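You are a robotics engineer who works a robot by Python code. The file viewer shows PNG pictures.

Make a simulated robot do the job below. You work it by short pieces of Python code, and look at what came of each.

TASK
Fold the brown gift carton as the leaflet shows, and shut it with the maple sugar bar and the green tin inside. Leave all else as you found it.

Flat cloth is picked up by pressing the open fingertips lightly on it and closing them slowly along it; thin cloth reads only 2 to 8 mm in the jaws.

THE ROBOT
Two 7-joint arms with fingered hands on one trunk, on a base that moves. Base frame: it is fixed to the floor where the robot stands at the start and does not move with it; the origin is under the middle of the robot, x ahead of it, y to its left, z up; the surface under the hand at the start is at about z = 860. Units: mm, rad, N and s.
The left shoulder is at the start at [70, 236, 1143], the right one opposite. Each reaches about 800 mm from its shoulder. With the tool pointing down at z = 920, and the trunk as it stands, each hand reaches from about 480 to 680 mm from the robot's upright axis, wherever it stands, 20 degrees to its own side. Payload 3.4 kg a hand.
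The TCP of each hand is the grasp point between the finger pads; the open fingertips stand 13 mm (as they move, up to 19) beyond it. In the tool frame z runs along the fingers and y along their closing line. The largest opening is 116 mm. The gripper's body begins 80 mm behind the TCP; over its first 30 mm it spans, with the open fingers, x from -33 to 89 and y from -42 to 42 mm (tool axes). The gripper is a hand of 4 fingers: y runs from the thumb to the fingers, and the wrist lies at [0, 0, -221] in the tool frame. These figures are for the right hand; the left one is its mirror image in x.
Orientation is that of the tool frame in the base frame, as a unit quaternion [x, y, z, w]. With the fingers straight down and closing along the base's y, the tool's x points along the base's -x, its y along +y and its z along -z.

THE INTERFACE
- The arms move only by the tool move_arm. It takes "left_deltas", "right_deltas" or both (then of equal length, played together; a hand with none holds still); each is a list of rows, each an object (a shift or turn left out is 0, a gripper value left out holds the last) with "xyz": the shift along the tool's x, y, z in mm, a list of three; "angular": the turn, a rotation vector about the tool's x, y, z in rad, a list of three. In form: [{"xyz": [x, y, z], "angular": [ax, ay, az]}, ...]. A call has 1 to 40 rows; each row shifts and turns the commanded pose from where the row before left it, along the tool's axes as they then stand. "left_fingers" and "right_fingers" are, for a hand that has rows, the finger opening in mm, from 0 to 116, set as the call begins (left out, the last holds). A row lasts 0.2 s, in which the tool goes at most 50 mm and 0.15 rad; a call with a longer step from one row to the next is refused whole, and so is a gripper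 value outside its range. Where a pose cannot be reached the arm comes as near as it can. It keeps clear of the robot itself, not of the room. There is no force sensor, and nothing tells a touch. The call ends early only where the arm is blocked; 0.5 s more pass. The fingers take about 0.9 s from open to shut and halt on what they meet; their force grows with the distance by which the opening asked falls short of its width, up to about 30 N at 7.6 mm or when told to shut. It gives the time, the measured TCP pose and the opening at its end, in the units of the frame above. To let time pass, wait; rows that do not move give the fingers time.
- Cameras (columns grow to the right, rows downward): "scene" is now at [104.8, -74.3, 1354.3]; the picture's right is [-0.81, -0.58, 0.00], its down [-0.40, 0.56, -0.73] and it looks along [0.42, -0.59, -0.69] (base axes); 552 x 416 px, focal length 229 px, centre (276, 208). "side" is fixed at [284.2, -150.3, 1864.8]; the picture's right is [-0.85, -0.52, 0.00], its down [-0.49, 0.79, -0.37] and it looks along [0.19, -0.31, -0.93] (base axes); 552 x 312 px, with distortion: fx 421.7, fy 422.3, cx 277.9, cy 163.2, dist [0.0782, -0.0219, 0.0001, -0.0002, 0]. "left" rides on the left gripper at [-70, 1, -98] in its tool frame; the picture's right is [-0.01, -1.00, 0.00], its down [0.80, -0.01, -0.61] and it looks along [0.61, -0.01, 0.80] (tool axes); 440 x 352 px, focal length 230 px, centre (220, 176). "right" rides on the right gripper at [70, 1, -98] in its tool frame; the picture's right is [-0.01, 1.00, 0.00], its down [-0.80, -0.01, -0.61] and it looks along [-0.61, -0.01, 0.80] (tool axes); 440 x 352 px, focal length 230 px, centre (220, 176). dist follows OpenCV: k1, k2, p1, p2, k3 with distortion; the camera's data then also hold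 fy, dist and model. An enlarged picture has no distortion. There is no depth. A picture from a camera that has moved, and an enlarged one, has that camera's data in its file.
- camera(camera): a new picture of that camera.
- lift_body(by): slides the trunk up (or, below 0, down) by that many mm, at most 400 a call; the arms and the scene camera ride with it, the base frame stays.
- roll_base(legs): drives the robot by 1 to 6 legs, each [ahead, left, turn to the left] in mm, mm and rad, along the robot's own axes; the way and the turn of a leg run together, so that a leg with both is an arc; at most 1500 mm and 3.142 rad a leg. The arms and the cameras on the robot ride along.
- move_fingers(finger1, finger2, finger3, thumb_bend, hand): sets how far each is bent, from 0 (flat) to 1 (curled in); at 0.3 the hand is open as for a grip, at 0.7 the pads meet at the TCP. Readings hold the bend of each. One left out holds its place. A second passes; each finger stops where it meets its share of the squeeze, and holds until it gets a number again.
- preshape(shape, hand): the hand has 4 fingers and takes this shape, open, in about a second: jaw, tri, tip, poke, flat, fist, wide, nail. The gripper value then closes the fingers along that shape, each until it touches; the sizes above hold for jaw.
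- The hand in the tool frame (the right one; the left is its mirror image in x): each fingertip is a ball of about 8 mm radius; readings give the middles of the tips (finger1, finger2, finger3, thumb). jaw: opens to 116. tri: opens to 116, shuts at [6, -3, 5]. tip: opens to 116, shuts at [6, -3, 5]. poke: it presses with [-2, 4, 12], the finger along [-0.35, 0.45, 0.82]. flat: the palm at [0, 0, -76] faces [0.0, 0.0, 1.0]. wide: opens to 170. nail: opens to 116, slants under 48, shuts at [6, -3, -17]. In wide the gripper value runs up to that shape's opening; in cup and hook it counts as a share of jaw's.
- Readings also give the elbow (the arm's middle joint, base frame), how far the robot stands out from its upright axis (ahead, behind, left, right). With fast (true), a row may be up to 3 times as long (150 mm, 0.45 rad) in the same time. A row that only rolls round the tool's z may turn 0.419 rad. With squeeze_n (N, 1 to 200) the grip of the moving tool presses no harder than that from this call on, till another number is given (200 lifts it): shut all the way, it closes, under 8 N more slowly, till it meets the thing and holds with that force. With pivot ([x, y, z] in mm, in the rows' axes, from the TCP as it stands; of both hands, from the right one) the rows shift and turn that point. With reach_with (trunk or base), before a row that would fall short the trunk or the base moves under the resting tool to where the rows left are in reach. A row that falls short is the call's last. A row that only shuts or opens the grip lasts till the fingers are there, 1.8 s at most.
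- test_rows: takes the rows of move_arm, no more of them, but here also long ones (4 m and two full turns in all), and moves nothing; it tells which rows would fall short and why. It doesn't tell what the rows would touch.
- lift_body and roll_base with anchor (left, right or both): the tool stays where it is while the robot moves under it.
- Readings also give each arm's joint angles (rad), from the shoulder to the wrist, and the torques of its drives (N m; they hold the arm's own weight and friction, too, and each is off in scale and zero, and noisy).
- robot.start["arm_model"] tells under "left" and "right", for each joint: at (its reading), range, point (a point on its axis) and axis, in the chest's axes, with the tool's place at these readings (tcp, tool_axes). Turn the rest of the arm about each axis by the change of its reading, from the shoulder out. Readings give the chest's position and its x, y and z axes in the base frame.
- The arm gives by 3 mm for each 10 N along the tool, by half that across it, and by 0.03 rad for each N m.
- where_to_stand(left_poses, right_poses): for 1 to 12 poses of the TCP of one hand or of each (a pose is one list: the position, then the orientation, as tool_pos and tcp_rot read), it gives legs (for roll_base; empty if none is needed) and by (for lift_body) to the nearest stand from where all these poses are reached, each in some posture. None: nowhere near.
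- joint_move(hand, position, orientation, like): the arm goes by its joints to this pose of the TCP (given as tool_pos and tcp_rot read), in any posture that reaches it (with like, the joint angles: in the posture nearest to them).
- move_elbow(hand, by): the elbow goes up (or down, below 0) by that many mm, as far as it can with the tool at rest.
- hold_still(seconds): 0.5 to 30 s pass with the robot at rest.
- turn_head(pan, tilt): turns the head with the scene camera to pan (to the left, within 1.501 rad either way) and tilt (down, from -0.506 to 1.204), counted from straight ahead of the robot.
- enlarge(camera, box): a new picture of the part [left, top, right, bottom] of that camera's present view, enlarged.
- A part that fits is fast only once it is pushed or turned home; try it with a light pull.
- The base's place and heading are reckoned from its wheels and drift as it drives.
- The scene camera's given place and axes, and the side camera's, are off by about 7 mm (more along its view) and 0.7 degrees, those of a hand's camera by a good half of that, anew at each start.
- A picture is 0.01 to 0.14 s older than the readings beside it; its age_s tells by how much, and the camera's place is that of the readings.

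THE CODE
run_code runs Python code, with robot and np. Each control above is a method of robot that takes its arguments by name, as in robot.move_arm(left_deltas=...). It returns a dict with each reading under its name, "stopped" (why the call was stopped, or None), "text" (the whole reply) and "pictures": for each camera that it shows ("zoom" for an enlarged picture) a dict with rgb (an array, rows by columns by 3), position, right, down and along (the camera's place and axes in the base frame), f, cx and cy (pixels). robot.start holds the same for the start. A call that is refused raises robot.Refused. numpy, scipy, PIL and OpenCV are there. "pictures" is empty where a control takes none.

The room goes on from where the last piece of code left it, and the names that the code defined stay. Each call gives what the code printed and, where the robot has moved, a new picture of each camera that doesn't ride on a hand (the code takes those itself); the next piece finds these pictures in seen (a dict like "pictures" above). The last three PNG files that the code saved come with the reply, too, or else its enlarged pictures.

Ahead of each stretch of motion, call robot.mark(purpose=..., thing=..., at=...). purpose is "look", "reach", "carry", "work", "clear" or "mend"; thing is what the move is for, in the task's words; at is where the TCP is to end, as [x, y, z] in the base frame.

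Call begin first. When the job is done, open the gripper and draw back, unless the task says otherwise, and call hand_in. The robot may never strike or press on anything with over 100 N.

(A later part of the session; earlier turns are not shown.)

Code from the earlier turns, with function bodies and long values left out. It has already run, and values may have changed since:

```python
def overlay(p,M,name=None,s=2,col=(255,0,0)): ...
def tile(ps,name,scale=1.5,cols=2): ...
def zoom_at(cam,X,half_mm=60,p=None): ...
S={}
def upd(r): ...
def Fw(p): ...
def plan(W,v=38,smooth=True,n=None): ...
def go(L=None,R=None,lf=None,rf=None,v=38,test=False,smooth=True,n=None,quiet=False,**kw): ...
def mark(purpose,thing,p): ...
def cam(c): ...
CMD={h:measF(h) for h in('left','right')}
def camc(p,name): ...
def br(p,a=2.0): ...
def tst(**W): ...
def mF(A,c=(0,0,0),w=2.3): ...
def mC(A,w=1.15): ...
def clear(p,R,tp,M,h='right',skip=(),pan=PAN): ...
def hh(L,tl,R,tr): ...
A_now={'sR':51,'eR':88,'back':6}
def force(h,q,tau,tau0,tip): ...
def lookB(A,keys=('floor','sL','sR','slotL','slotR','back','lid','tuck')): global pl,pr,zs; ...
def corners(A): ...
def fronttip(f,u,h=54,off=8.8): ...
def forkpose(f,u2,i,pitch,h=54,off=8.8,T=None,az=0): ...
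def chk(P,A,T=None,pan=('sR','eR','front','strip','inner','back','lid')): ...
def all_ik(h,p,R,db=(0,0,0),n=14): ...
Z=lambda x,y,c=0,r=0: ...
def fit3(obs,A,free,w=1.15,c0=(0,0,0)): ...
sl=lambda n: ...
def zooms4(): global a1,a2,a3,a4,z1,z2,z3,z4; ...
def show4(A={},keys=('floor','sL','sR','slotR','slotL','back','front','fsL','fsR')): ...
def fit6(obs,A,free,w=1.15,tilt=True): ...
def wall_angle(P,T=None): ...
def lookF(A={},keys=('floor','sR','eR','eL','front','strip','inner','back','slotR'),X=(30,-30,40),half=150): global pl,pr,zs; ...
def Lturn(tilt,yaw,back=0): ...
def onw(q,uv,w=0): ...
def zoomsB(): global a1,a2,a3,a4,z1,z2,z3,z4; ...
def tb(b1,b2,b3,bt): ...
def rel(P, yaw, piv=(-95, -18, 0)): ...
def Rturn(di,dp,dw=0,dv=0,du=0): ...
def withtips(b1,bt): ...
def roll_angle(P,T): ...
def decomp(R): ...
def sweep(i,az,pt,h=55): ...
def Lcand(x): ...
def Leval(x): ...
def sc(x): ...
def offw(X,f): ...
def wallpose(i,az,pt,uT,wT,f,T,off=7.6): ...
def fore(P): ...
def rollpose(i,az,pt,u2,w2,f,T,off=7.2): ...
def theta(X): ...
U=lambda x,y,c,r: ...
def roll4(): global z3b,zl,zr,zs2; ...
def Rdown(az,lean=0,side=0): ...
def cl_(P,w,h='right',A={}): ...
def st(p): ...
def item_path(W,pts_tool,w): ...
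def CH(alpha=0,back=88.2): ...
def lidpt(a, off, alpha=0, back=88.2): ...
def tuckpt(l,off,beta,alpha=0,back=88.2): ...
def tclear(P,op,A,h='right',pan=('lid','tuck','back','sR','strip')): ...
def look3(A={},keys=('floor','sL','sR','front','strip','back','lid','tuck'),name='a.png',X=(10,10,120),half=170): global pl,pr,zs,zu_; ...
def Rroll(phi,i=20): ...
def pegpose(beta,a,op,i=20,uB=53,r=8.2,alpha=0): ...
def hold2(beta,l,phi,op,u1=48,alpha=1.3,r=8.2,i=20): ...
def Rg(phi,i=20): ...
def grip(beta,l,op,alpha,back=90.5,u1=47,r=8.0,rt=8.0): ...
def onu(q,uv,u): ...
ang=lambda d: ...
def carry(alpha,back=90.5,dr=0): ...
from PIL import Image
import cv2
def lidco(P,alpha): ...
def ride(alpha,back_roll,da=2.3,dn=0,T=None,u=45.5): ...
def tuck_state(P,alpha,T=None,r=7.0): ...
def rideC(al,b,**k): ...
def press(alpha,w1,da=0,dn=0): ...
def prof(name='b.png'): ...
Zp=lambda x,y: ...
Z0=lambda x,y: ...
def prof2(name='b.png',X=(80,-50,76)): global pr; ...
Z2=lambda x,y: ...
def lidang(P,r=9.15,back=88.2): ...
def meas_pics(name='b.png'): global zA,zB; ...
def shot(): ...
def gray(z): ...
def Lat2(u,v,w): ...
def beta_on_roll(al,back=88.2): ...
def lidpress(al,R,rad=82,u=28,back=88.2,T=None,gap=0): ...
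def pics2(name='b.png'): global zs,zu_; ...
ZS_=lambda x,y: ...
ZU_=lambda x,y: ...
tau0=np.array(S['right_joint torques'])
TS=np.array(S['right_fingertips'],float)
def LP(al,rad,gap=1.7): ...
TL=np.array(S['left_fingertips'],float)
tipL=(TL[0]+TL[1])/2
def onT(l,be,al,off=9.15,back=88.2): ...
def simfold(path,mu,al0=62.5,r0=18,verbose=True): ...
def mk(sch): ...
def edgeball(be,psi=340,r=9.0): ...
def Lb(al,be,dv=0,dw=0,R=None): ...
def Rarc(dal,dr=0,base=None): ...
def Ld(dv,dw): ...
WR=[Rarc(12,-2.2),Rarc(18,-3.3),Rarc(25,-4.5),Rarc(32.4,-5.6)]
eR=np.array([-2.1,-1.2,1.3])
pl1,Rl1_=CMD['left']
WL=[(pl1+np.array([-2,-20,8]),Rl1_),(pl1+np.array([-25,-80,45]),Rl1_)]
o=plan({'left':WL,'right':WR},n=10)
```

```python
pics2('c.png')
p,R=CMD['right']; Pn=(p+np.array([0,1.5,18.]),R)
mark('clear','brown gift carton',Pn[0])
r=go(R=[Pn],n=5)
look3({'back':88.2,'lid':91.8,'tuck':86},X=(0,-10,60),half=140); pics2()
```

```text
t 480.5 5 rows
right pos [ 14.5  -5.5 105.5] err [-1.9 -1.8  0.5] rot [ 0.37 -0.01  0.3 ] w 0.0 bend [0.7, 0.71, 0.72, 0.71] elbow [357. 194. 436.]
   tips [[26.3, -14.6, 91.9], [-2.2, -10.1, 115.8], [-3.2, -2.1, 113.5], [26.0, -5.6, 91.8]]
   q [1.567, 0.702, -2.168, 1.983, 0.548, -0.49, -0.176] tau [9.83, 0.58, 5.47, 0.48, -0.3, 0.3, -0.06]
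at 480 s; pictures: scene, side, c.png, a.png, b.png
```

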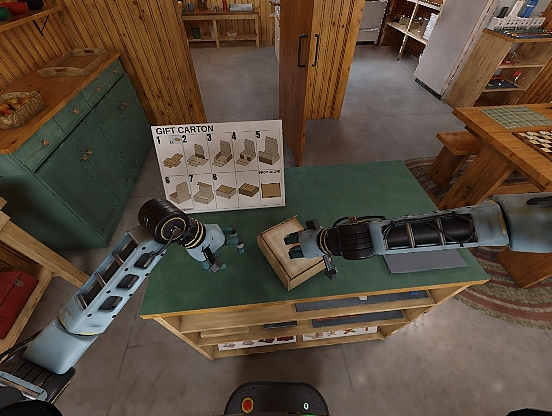

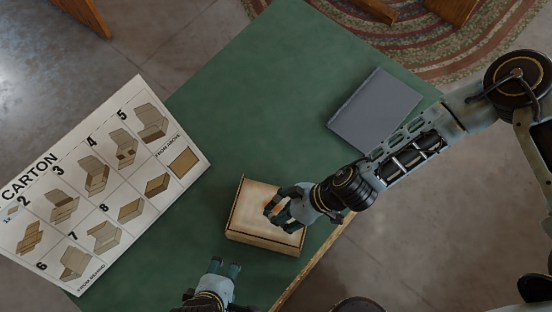

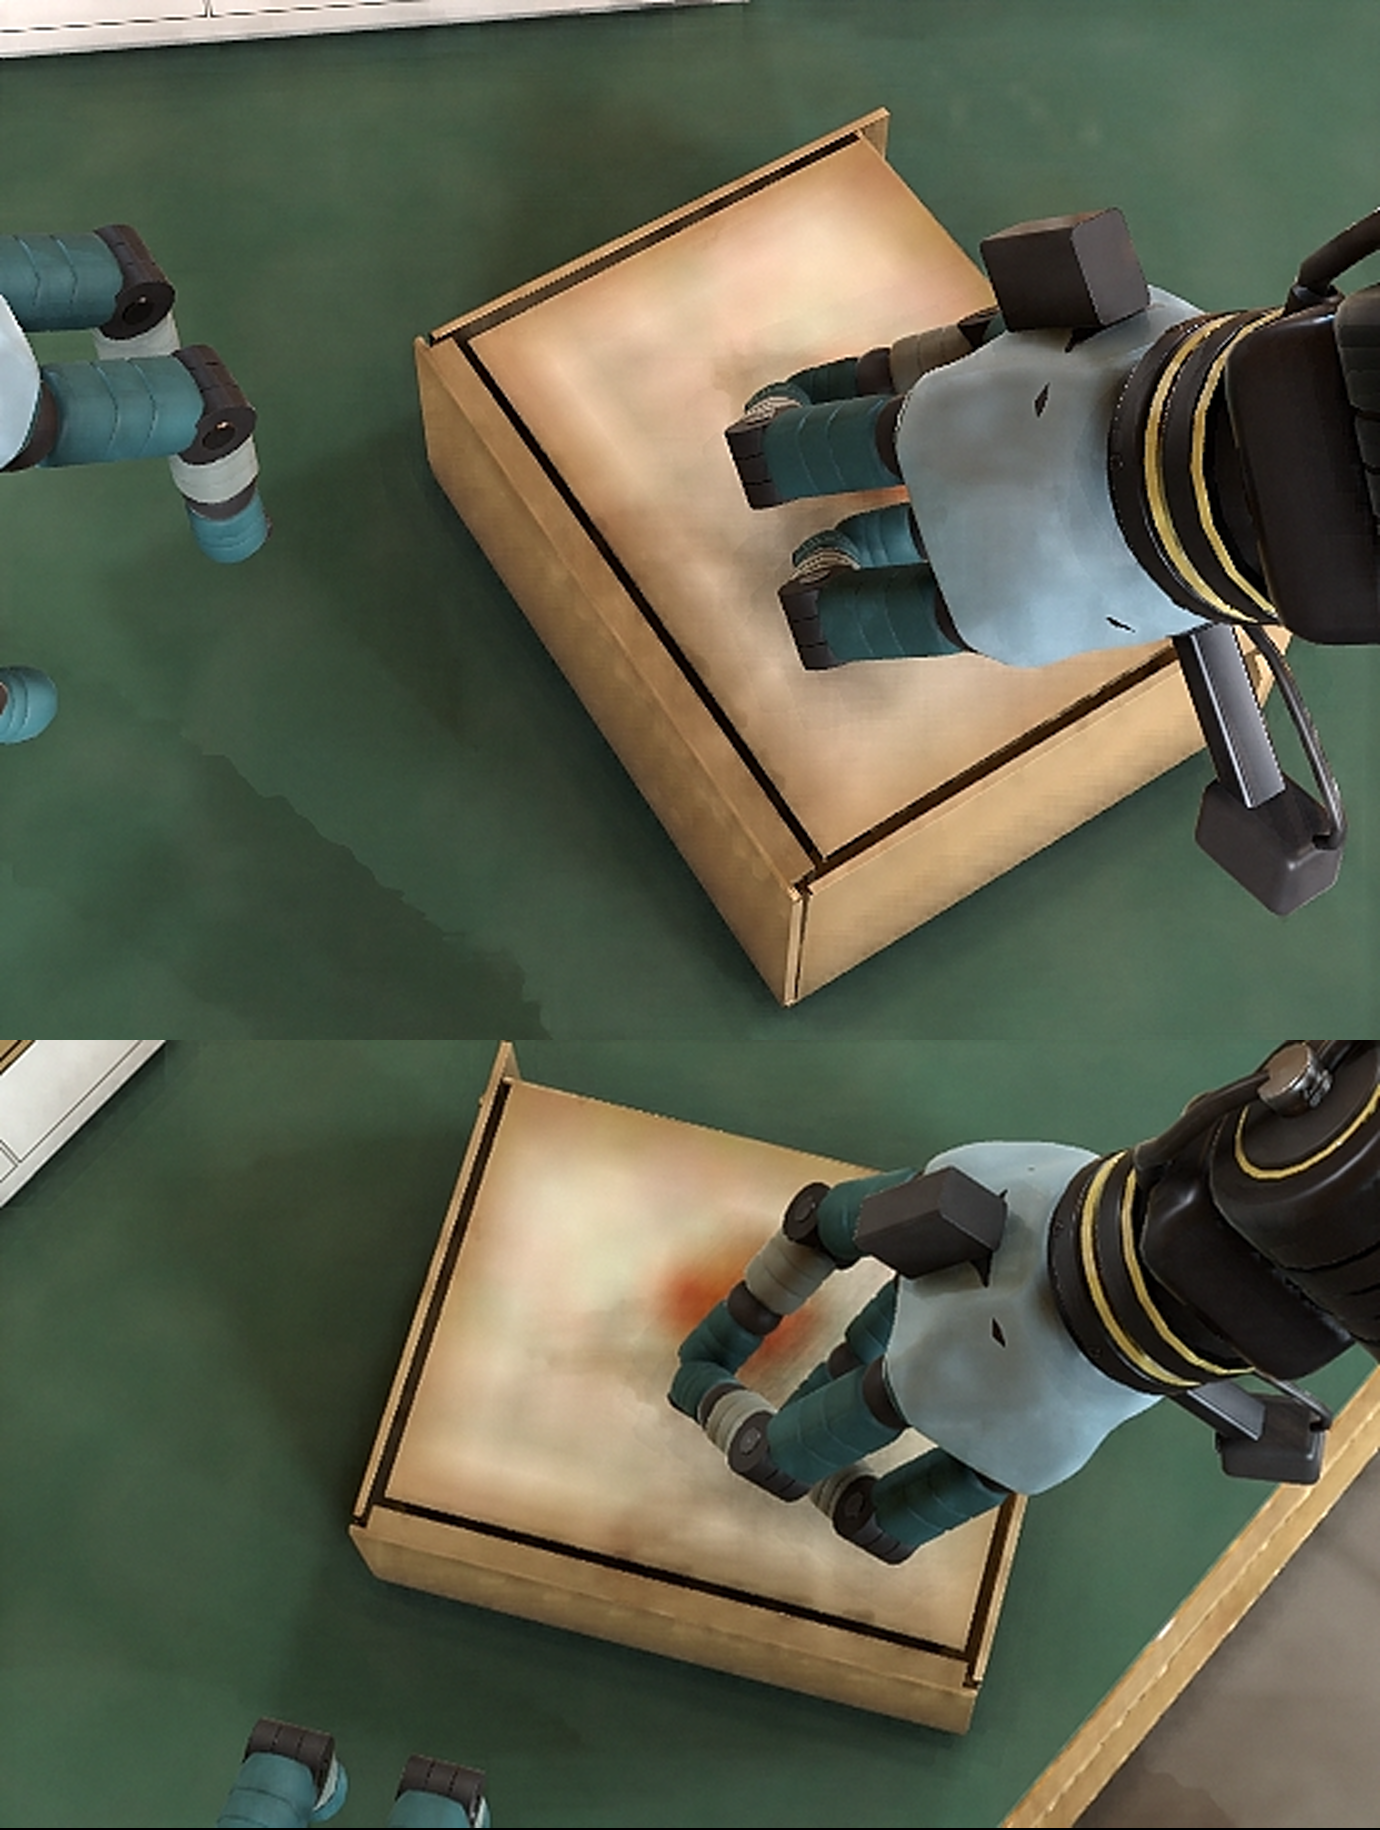

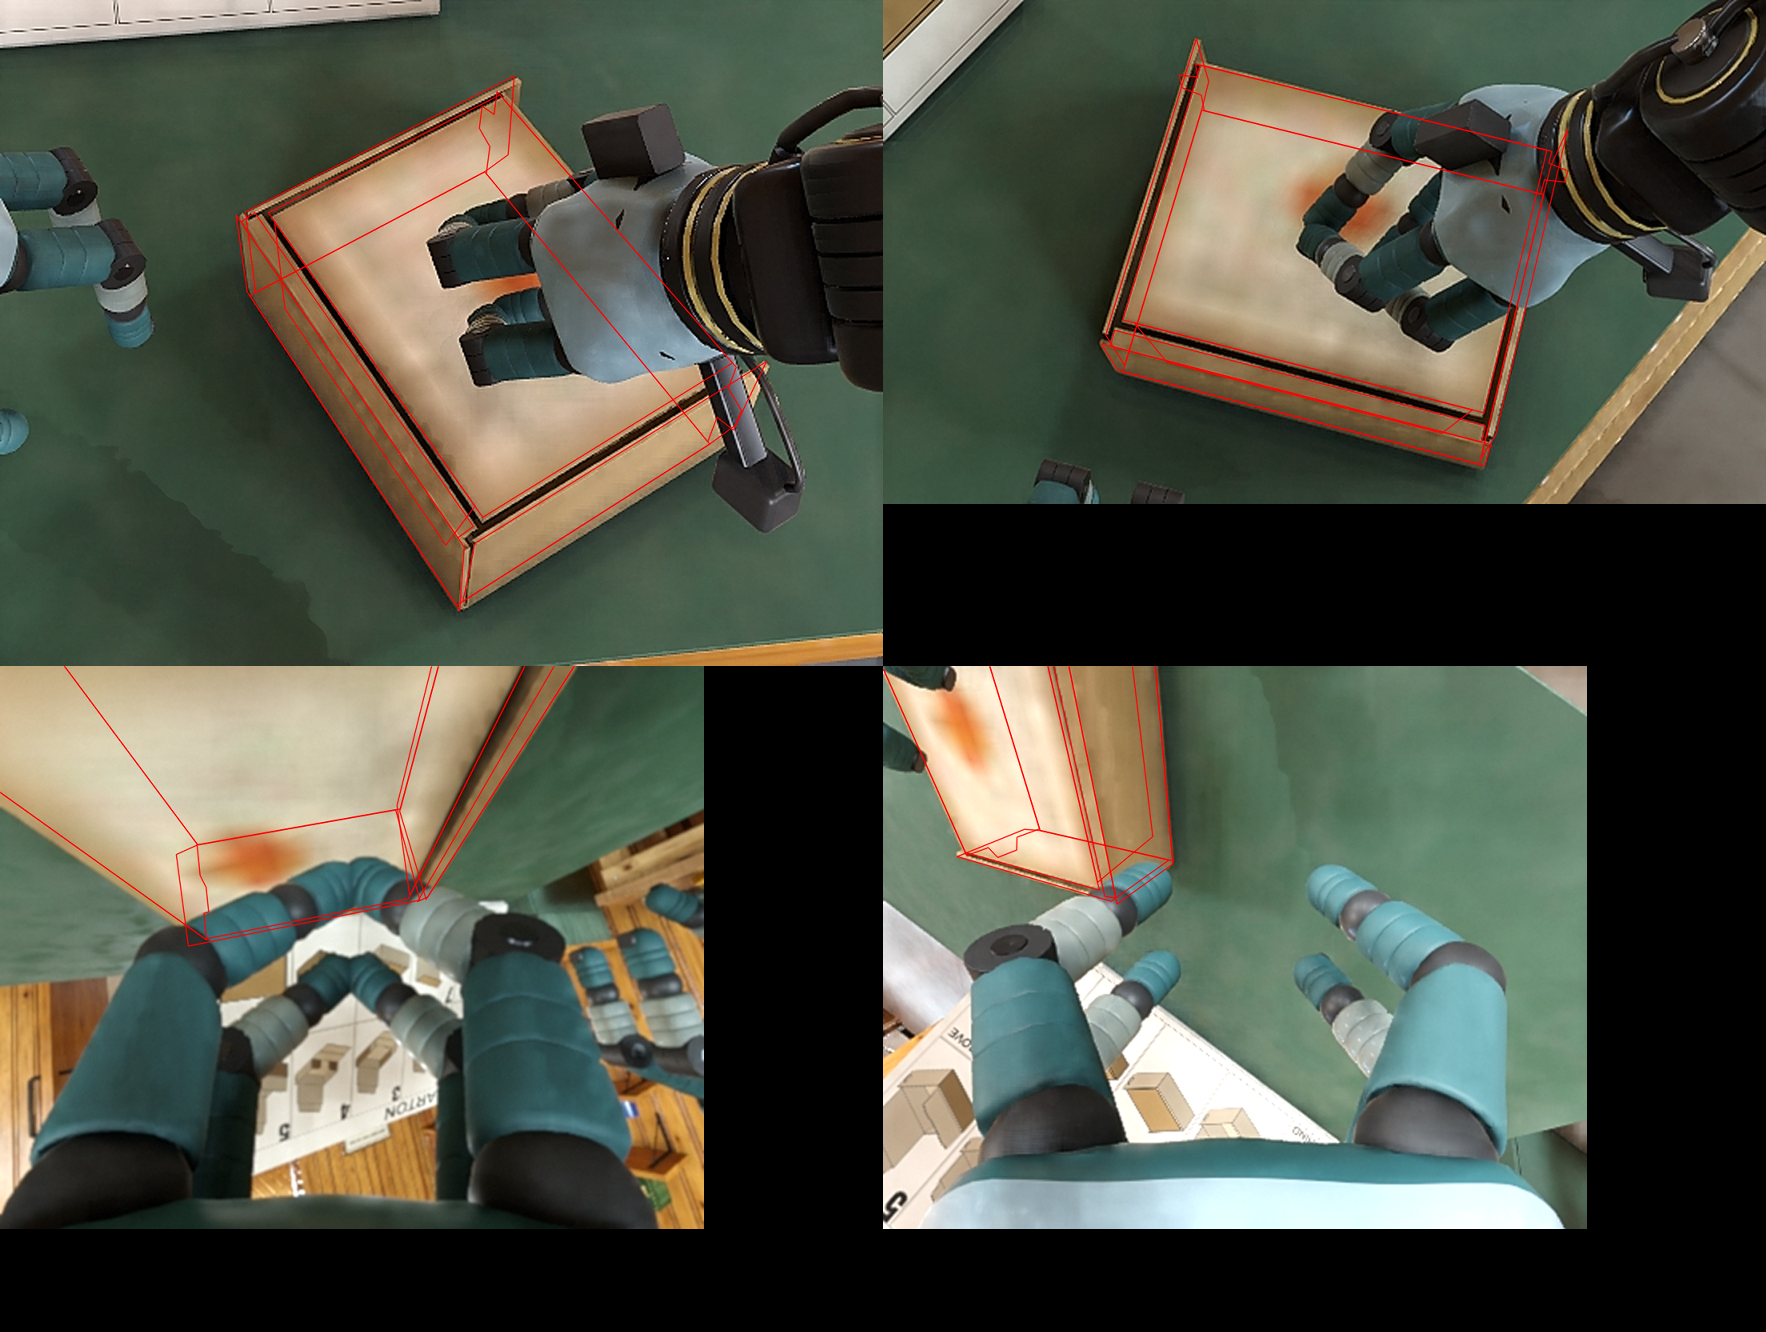

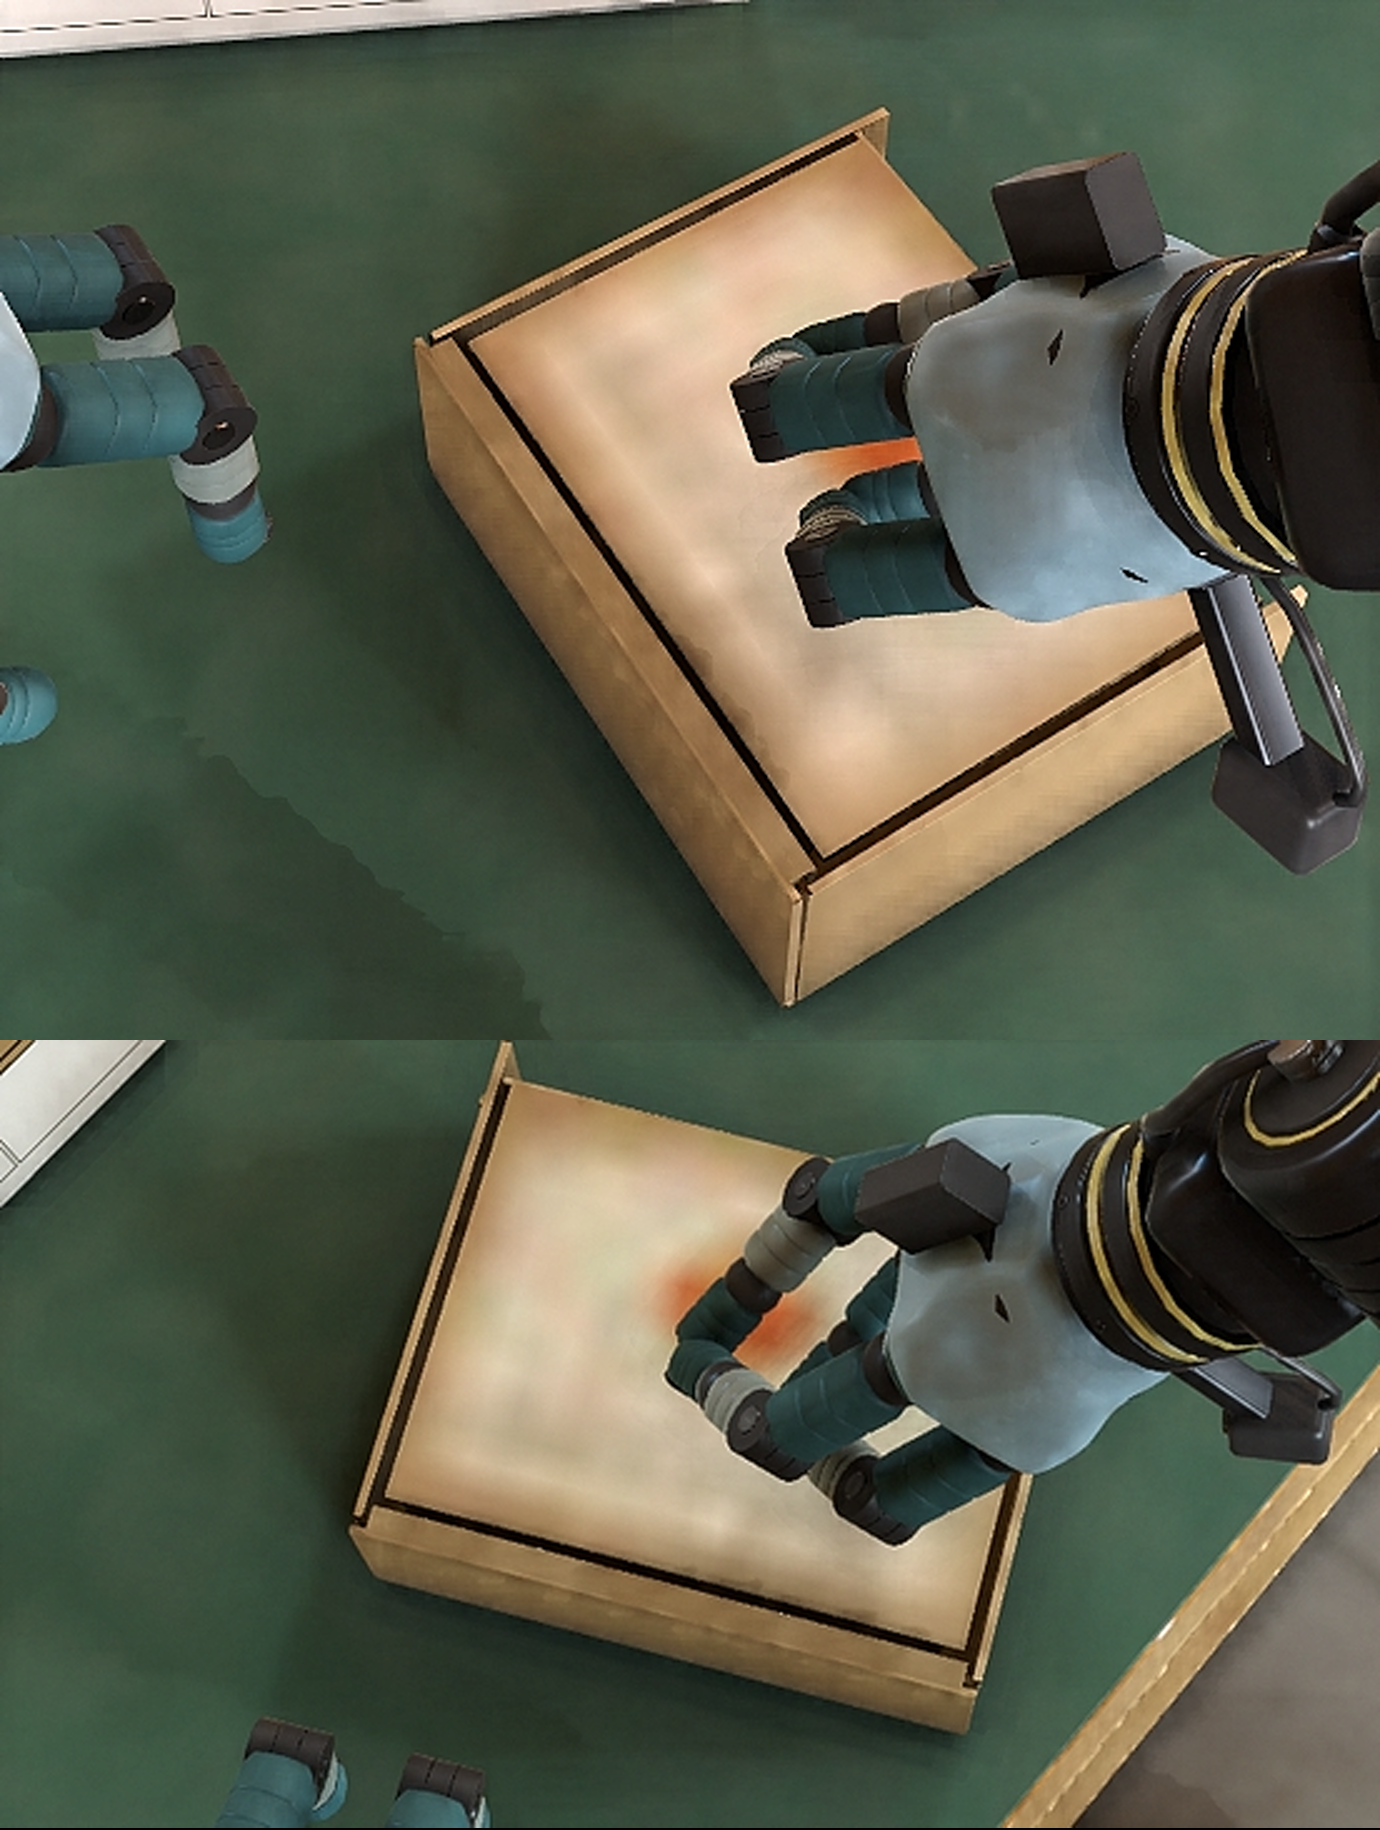

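```python
p,R=CMD['right']
WR=[(p+np.array([15,4,35]),R),(np.array([115,20,185.]),R)]
print(tst(R=WR))
mark('clear','brown gift carton',WR[-1][0])
r=go(R=WR,rf=70,v=35)
s0=zoom_at('side',Fw((0,0,50)),110),zoom_at('scene',Fw((0,0,40)),130),cam('left')
look3({'back':88.2,'lid':91.8,'tuck':86},X=(0,0,50),half=140)
```

```text
every row is in reach
t 482.1 6 rows
right pos [112.8  18.9 186.7] err [-2.2 -1.1  1.7] rot [0.38 0.09 0.28] w 70.5 bend [0.46, 0.46, 0.46, 0.45] elbow [493. 213. 463.]
   tips [[126.1, -25.5, 179.4], [97.0, -21.9, 204.1], [93.3, 61.0, 186.0], [122.2, 57.8, 162.1]]
   q [1.752, 1.213, -2.176, 2.431, 0.808, -0.609, -0.567] tau [6.24, -0.19, 5.12, 1.32, -0.17, 0.34, -0.04]
at 482 s; pictures: scene, side, a.png
```

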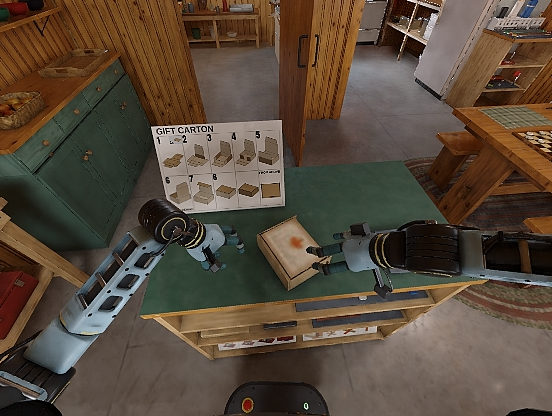

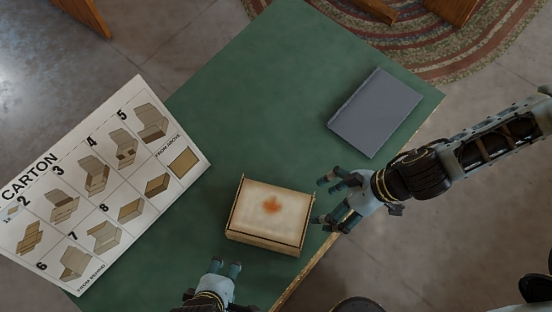

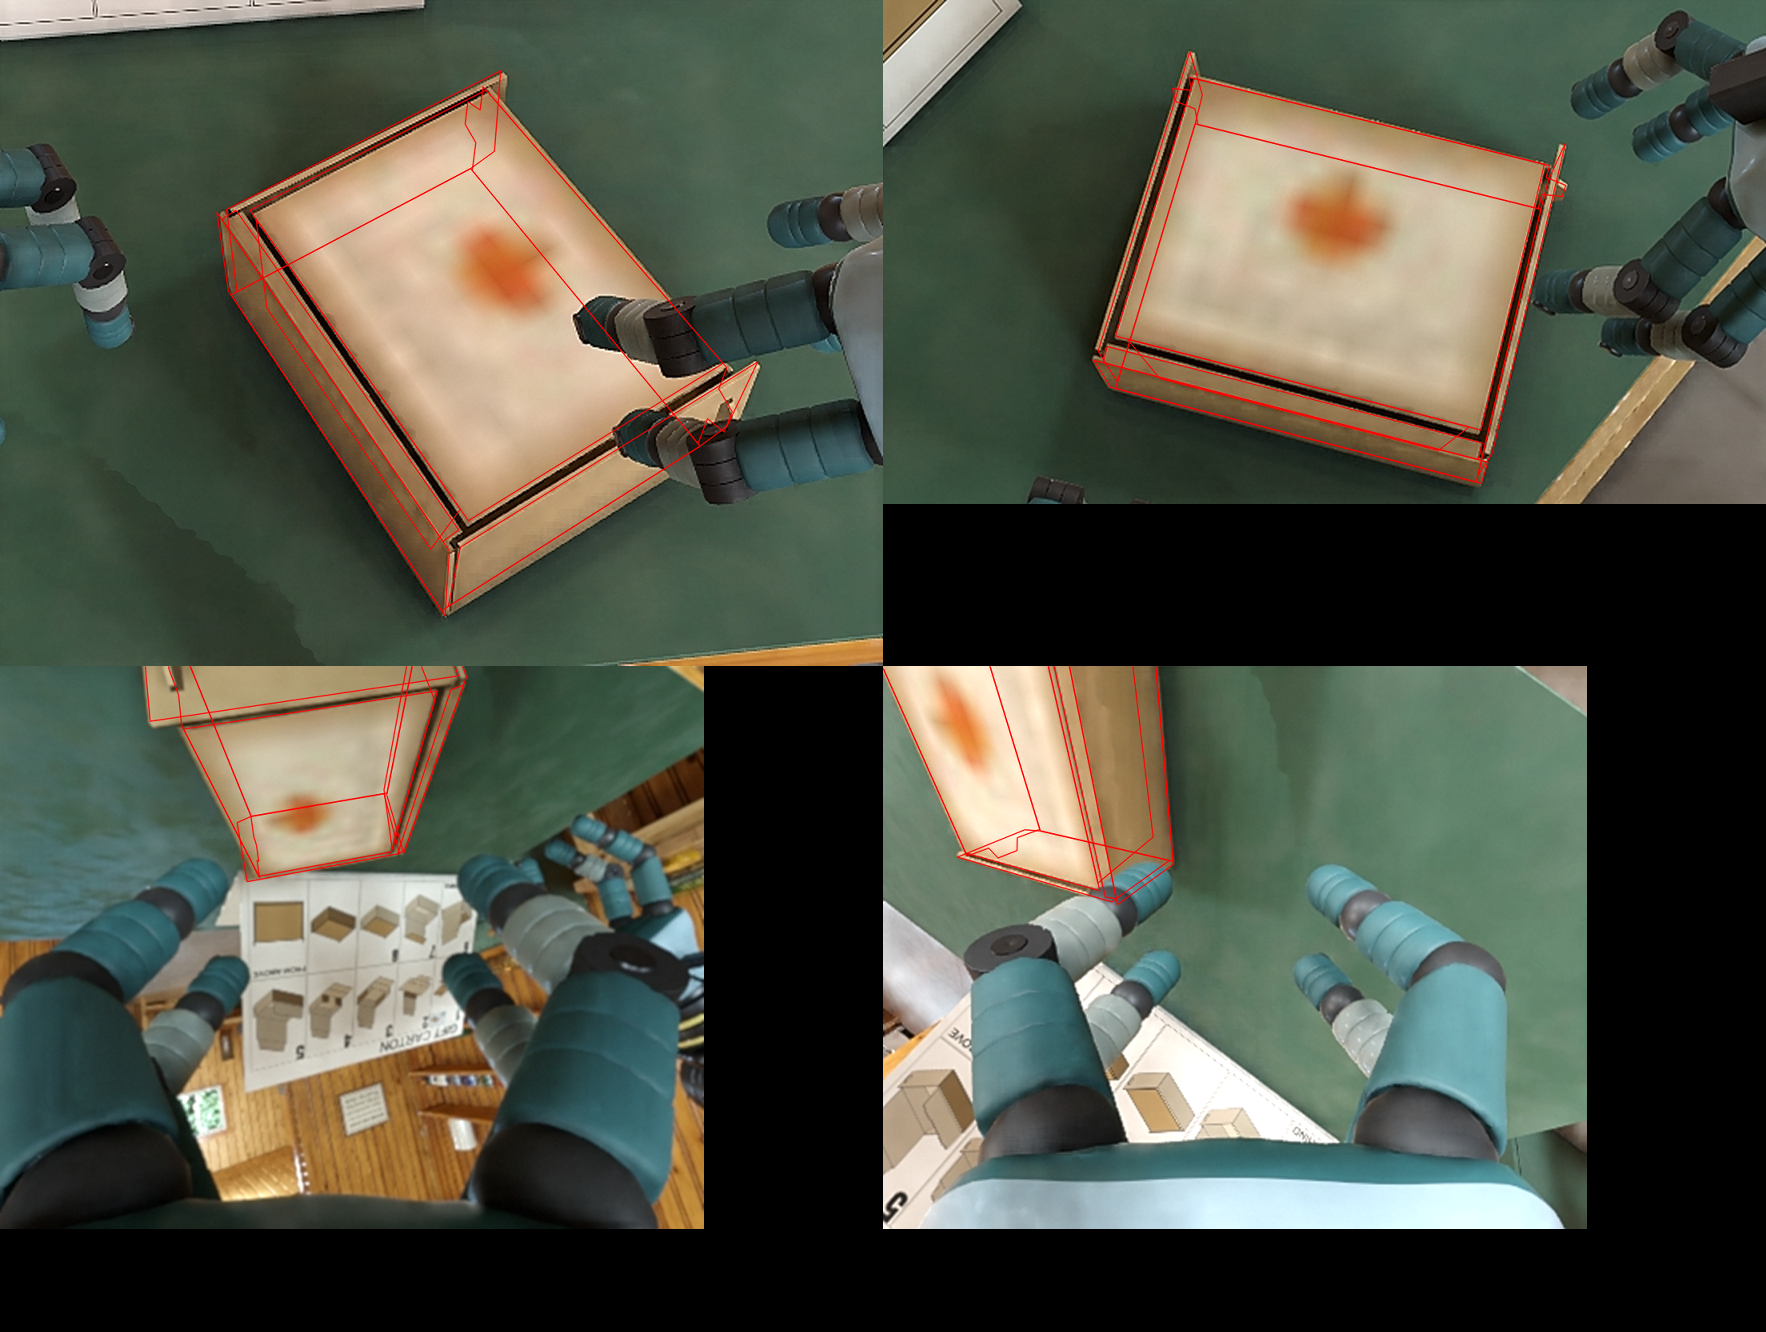

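```python
r=upd(robot.hold_still(seconds=15))
s1=zoom_at('side',Fw((0,0,50)),110),zoom_at('scene',Fw((0,0,40)),130),cam('left')
def dif(a,b,wd=640):
    ga,gb=gray(a).astype(float),gray(b).astype(float); gb*=ga.mean()/gb.mean()
    im=np.clip(np.stack([ga,gb,gb],-1)*1.4,0,255).astype(np.uint8); return cv2.resize(im,(wd,int(wd*im.shape[0]/im.shape[1])),interpolation=cv2.INTER_CUBIC)
def row(ims):
    h=max(i.shape[0] for i in ims); return np.concatenate([np.pad(i,((0,h-i.shape[0]),(0,0),(0,0))) for i in ims],1)
def big(z,wd=640): 
    a=np.asarray(br(z,1.4)).astype(np.uint8); return cv2.resize(a,(wd,int(wd*a.shape[0]/a.shape[1])),interpolation=cv2.INTER_CUBIC)
r1=row([dif(a,b) for a,b in zip(s0,s1)])
r2=row([big(zoom_at('side',Fw((-88,66,50)),35)),big(zoom_at('side',Fw((88,66,50)),35)),big(zoom_at('scene',Fw((88,66,45)),40))])
r3=row([big(zoom_at('scene',Fw((84,-60,60)),40)),big(zoom_at('scene',Fw((-84,-60,60)),40)),big(robot.enlarge(camera='right',box=[70,0,310,60])['pictures']['zoom'])])
Image.fromarray(np.concatenate([r1,r2,r3],0)).save('b.png')
now=cam('side'); st0=robot.start['pictures']['side']
Image.fromarray(np.concatenate([row([big(st0,950),big(now,950)]),row([dif(st0,now,950),big(cam('scene'),950)])],0)).save('c.png')
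```

```text
at 497 s; pictures: scene, side, b.png, c.png
```

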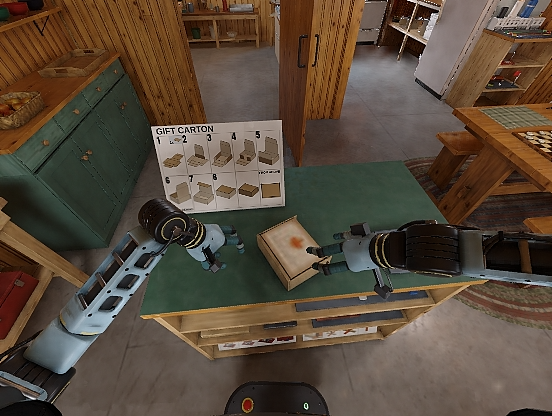

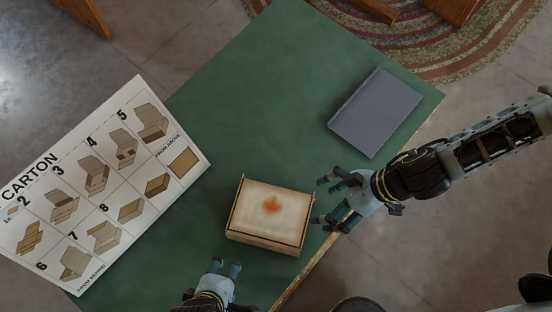

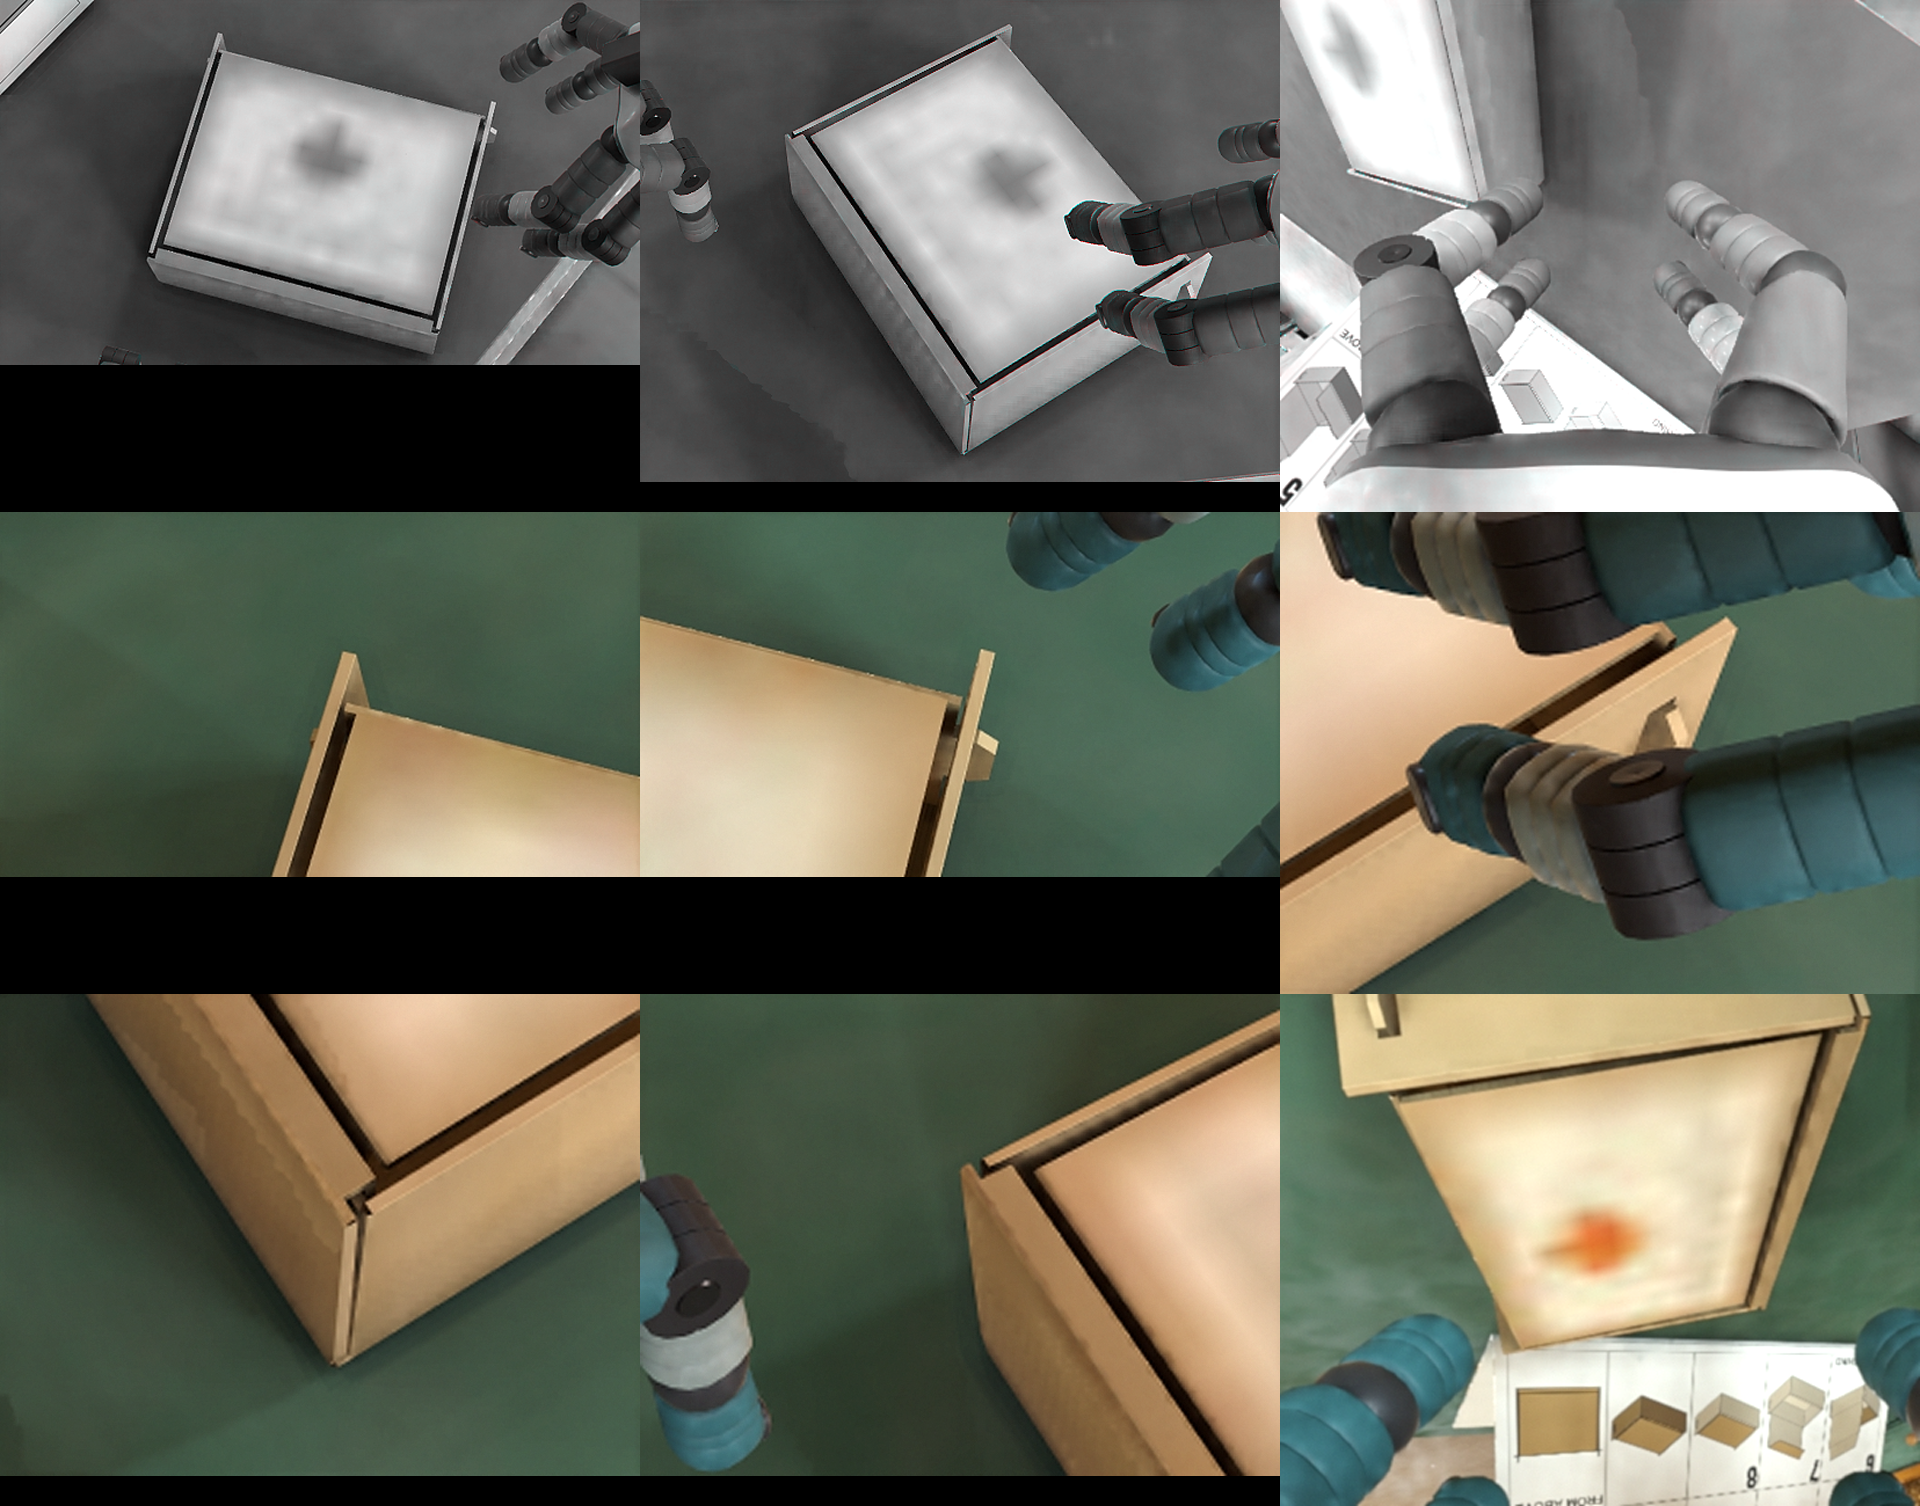

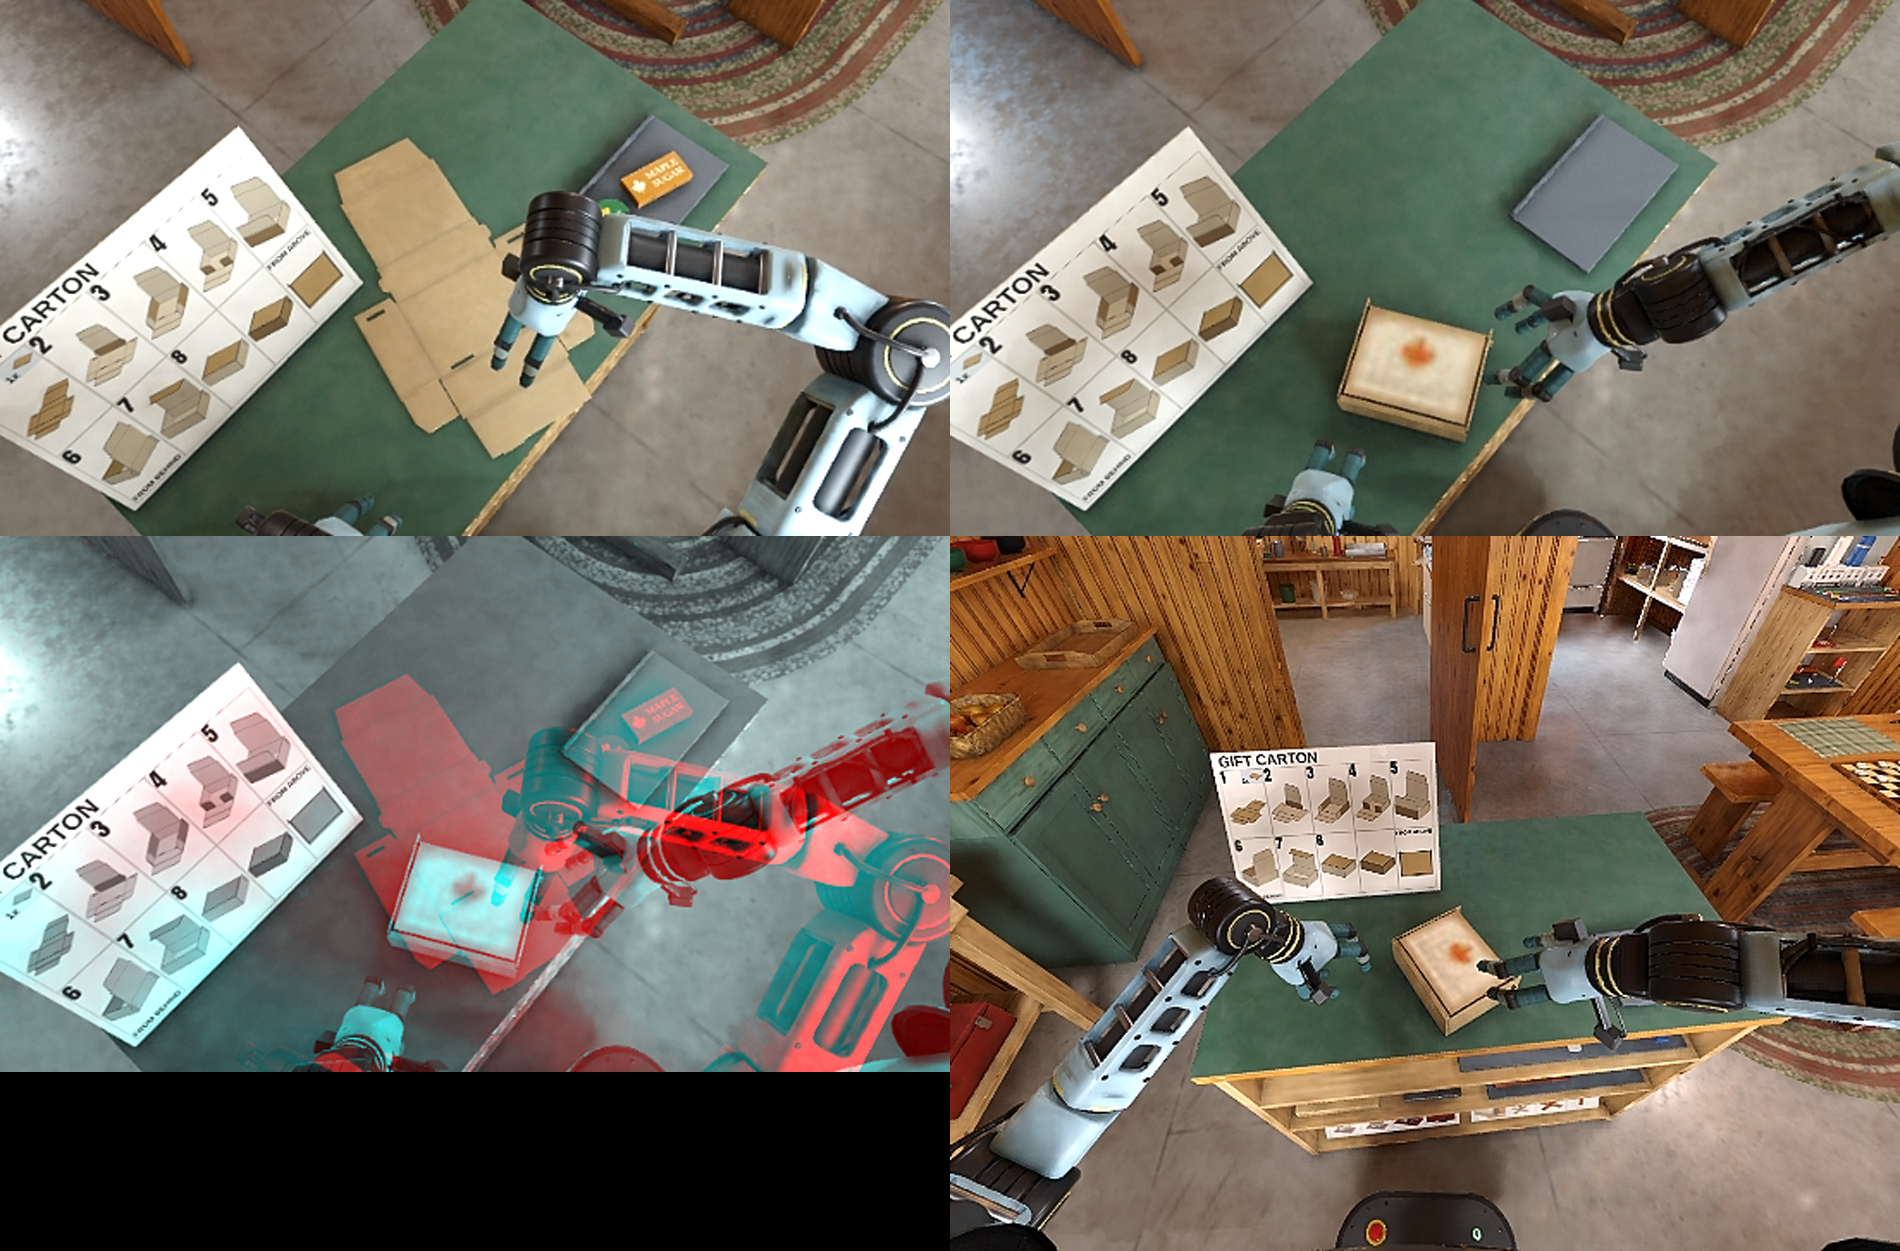

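```python
z1=robot.enlarge(camera='right',box=[245,0,310,45])['pictures']['zoom']; z2=zoom_at('scene',Fw((84,-62,62)),22)
Image.fromarray(row([big(z1,950),big(z2,950)])).save('b.png')
M=mF({**A_now,'lid':91.8,'tuck':86,'strip':84,'inner':97},w=1.15)
tile([overlay({**a,'rgb':br(a,1.3)},{k:M[k] for k in('strip','front','lid','sR')}) for a in(camc(z1,'right'),camc(z2,'scene'))],'a.png',.8)
```

```text
at 497 s; pictures: b.png, a.png
```

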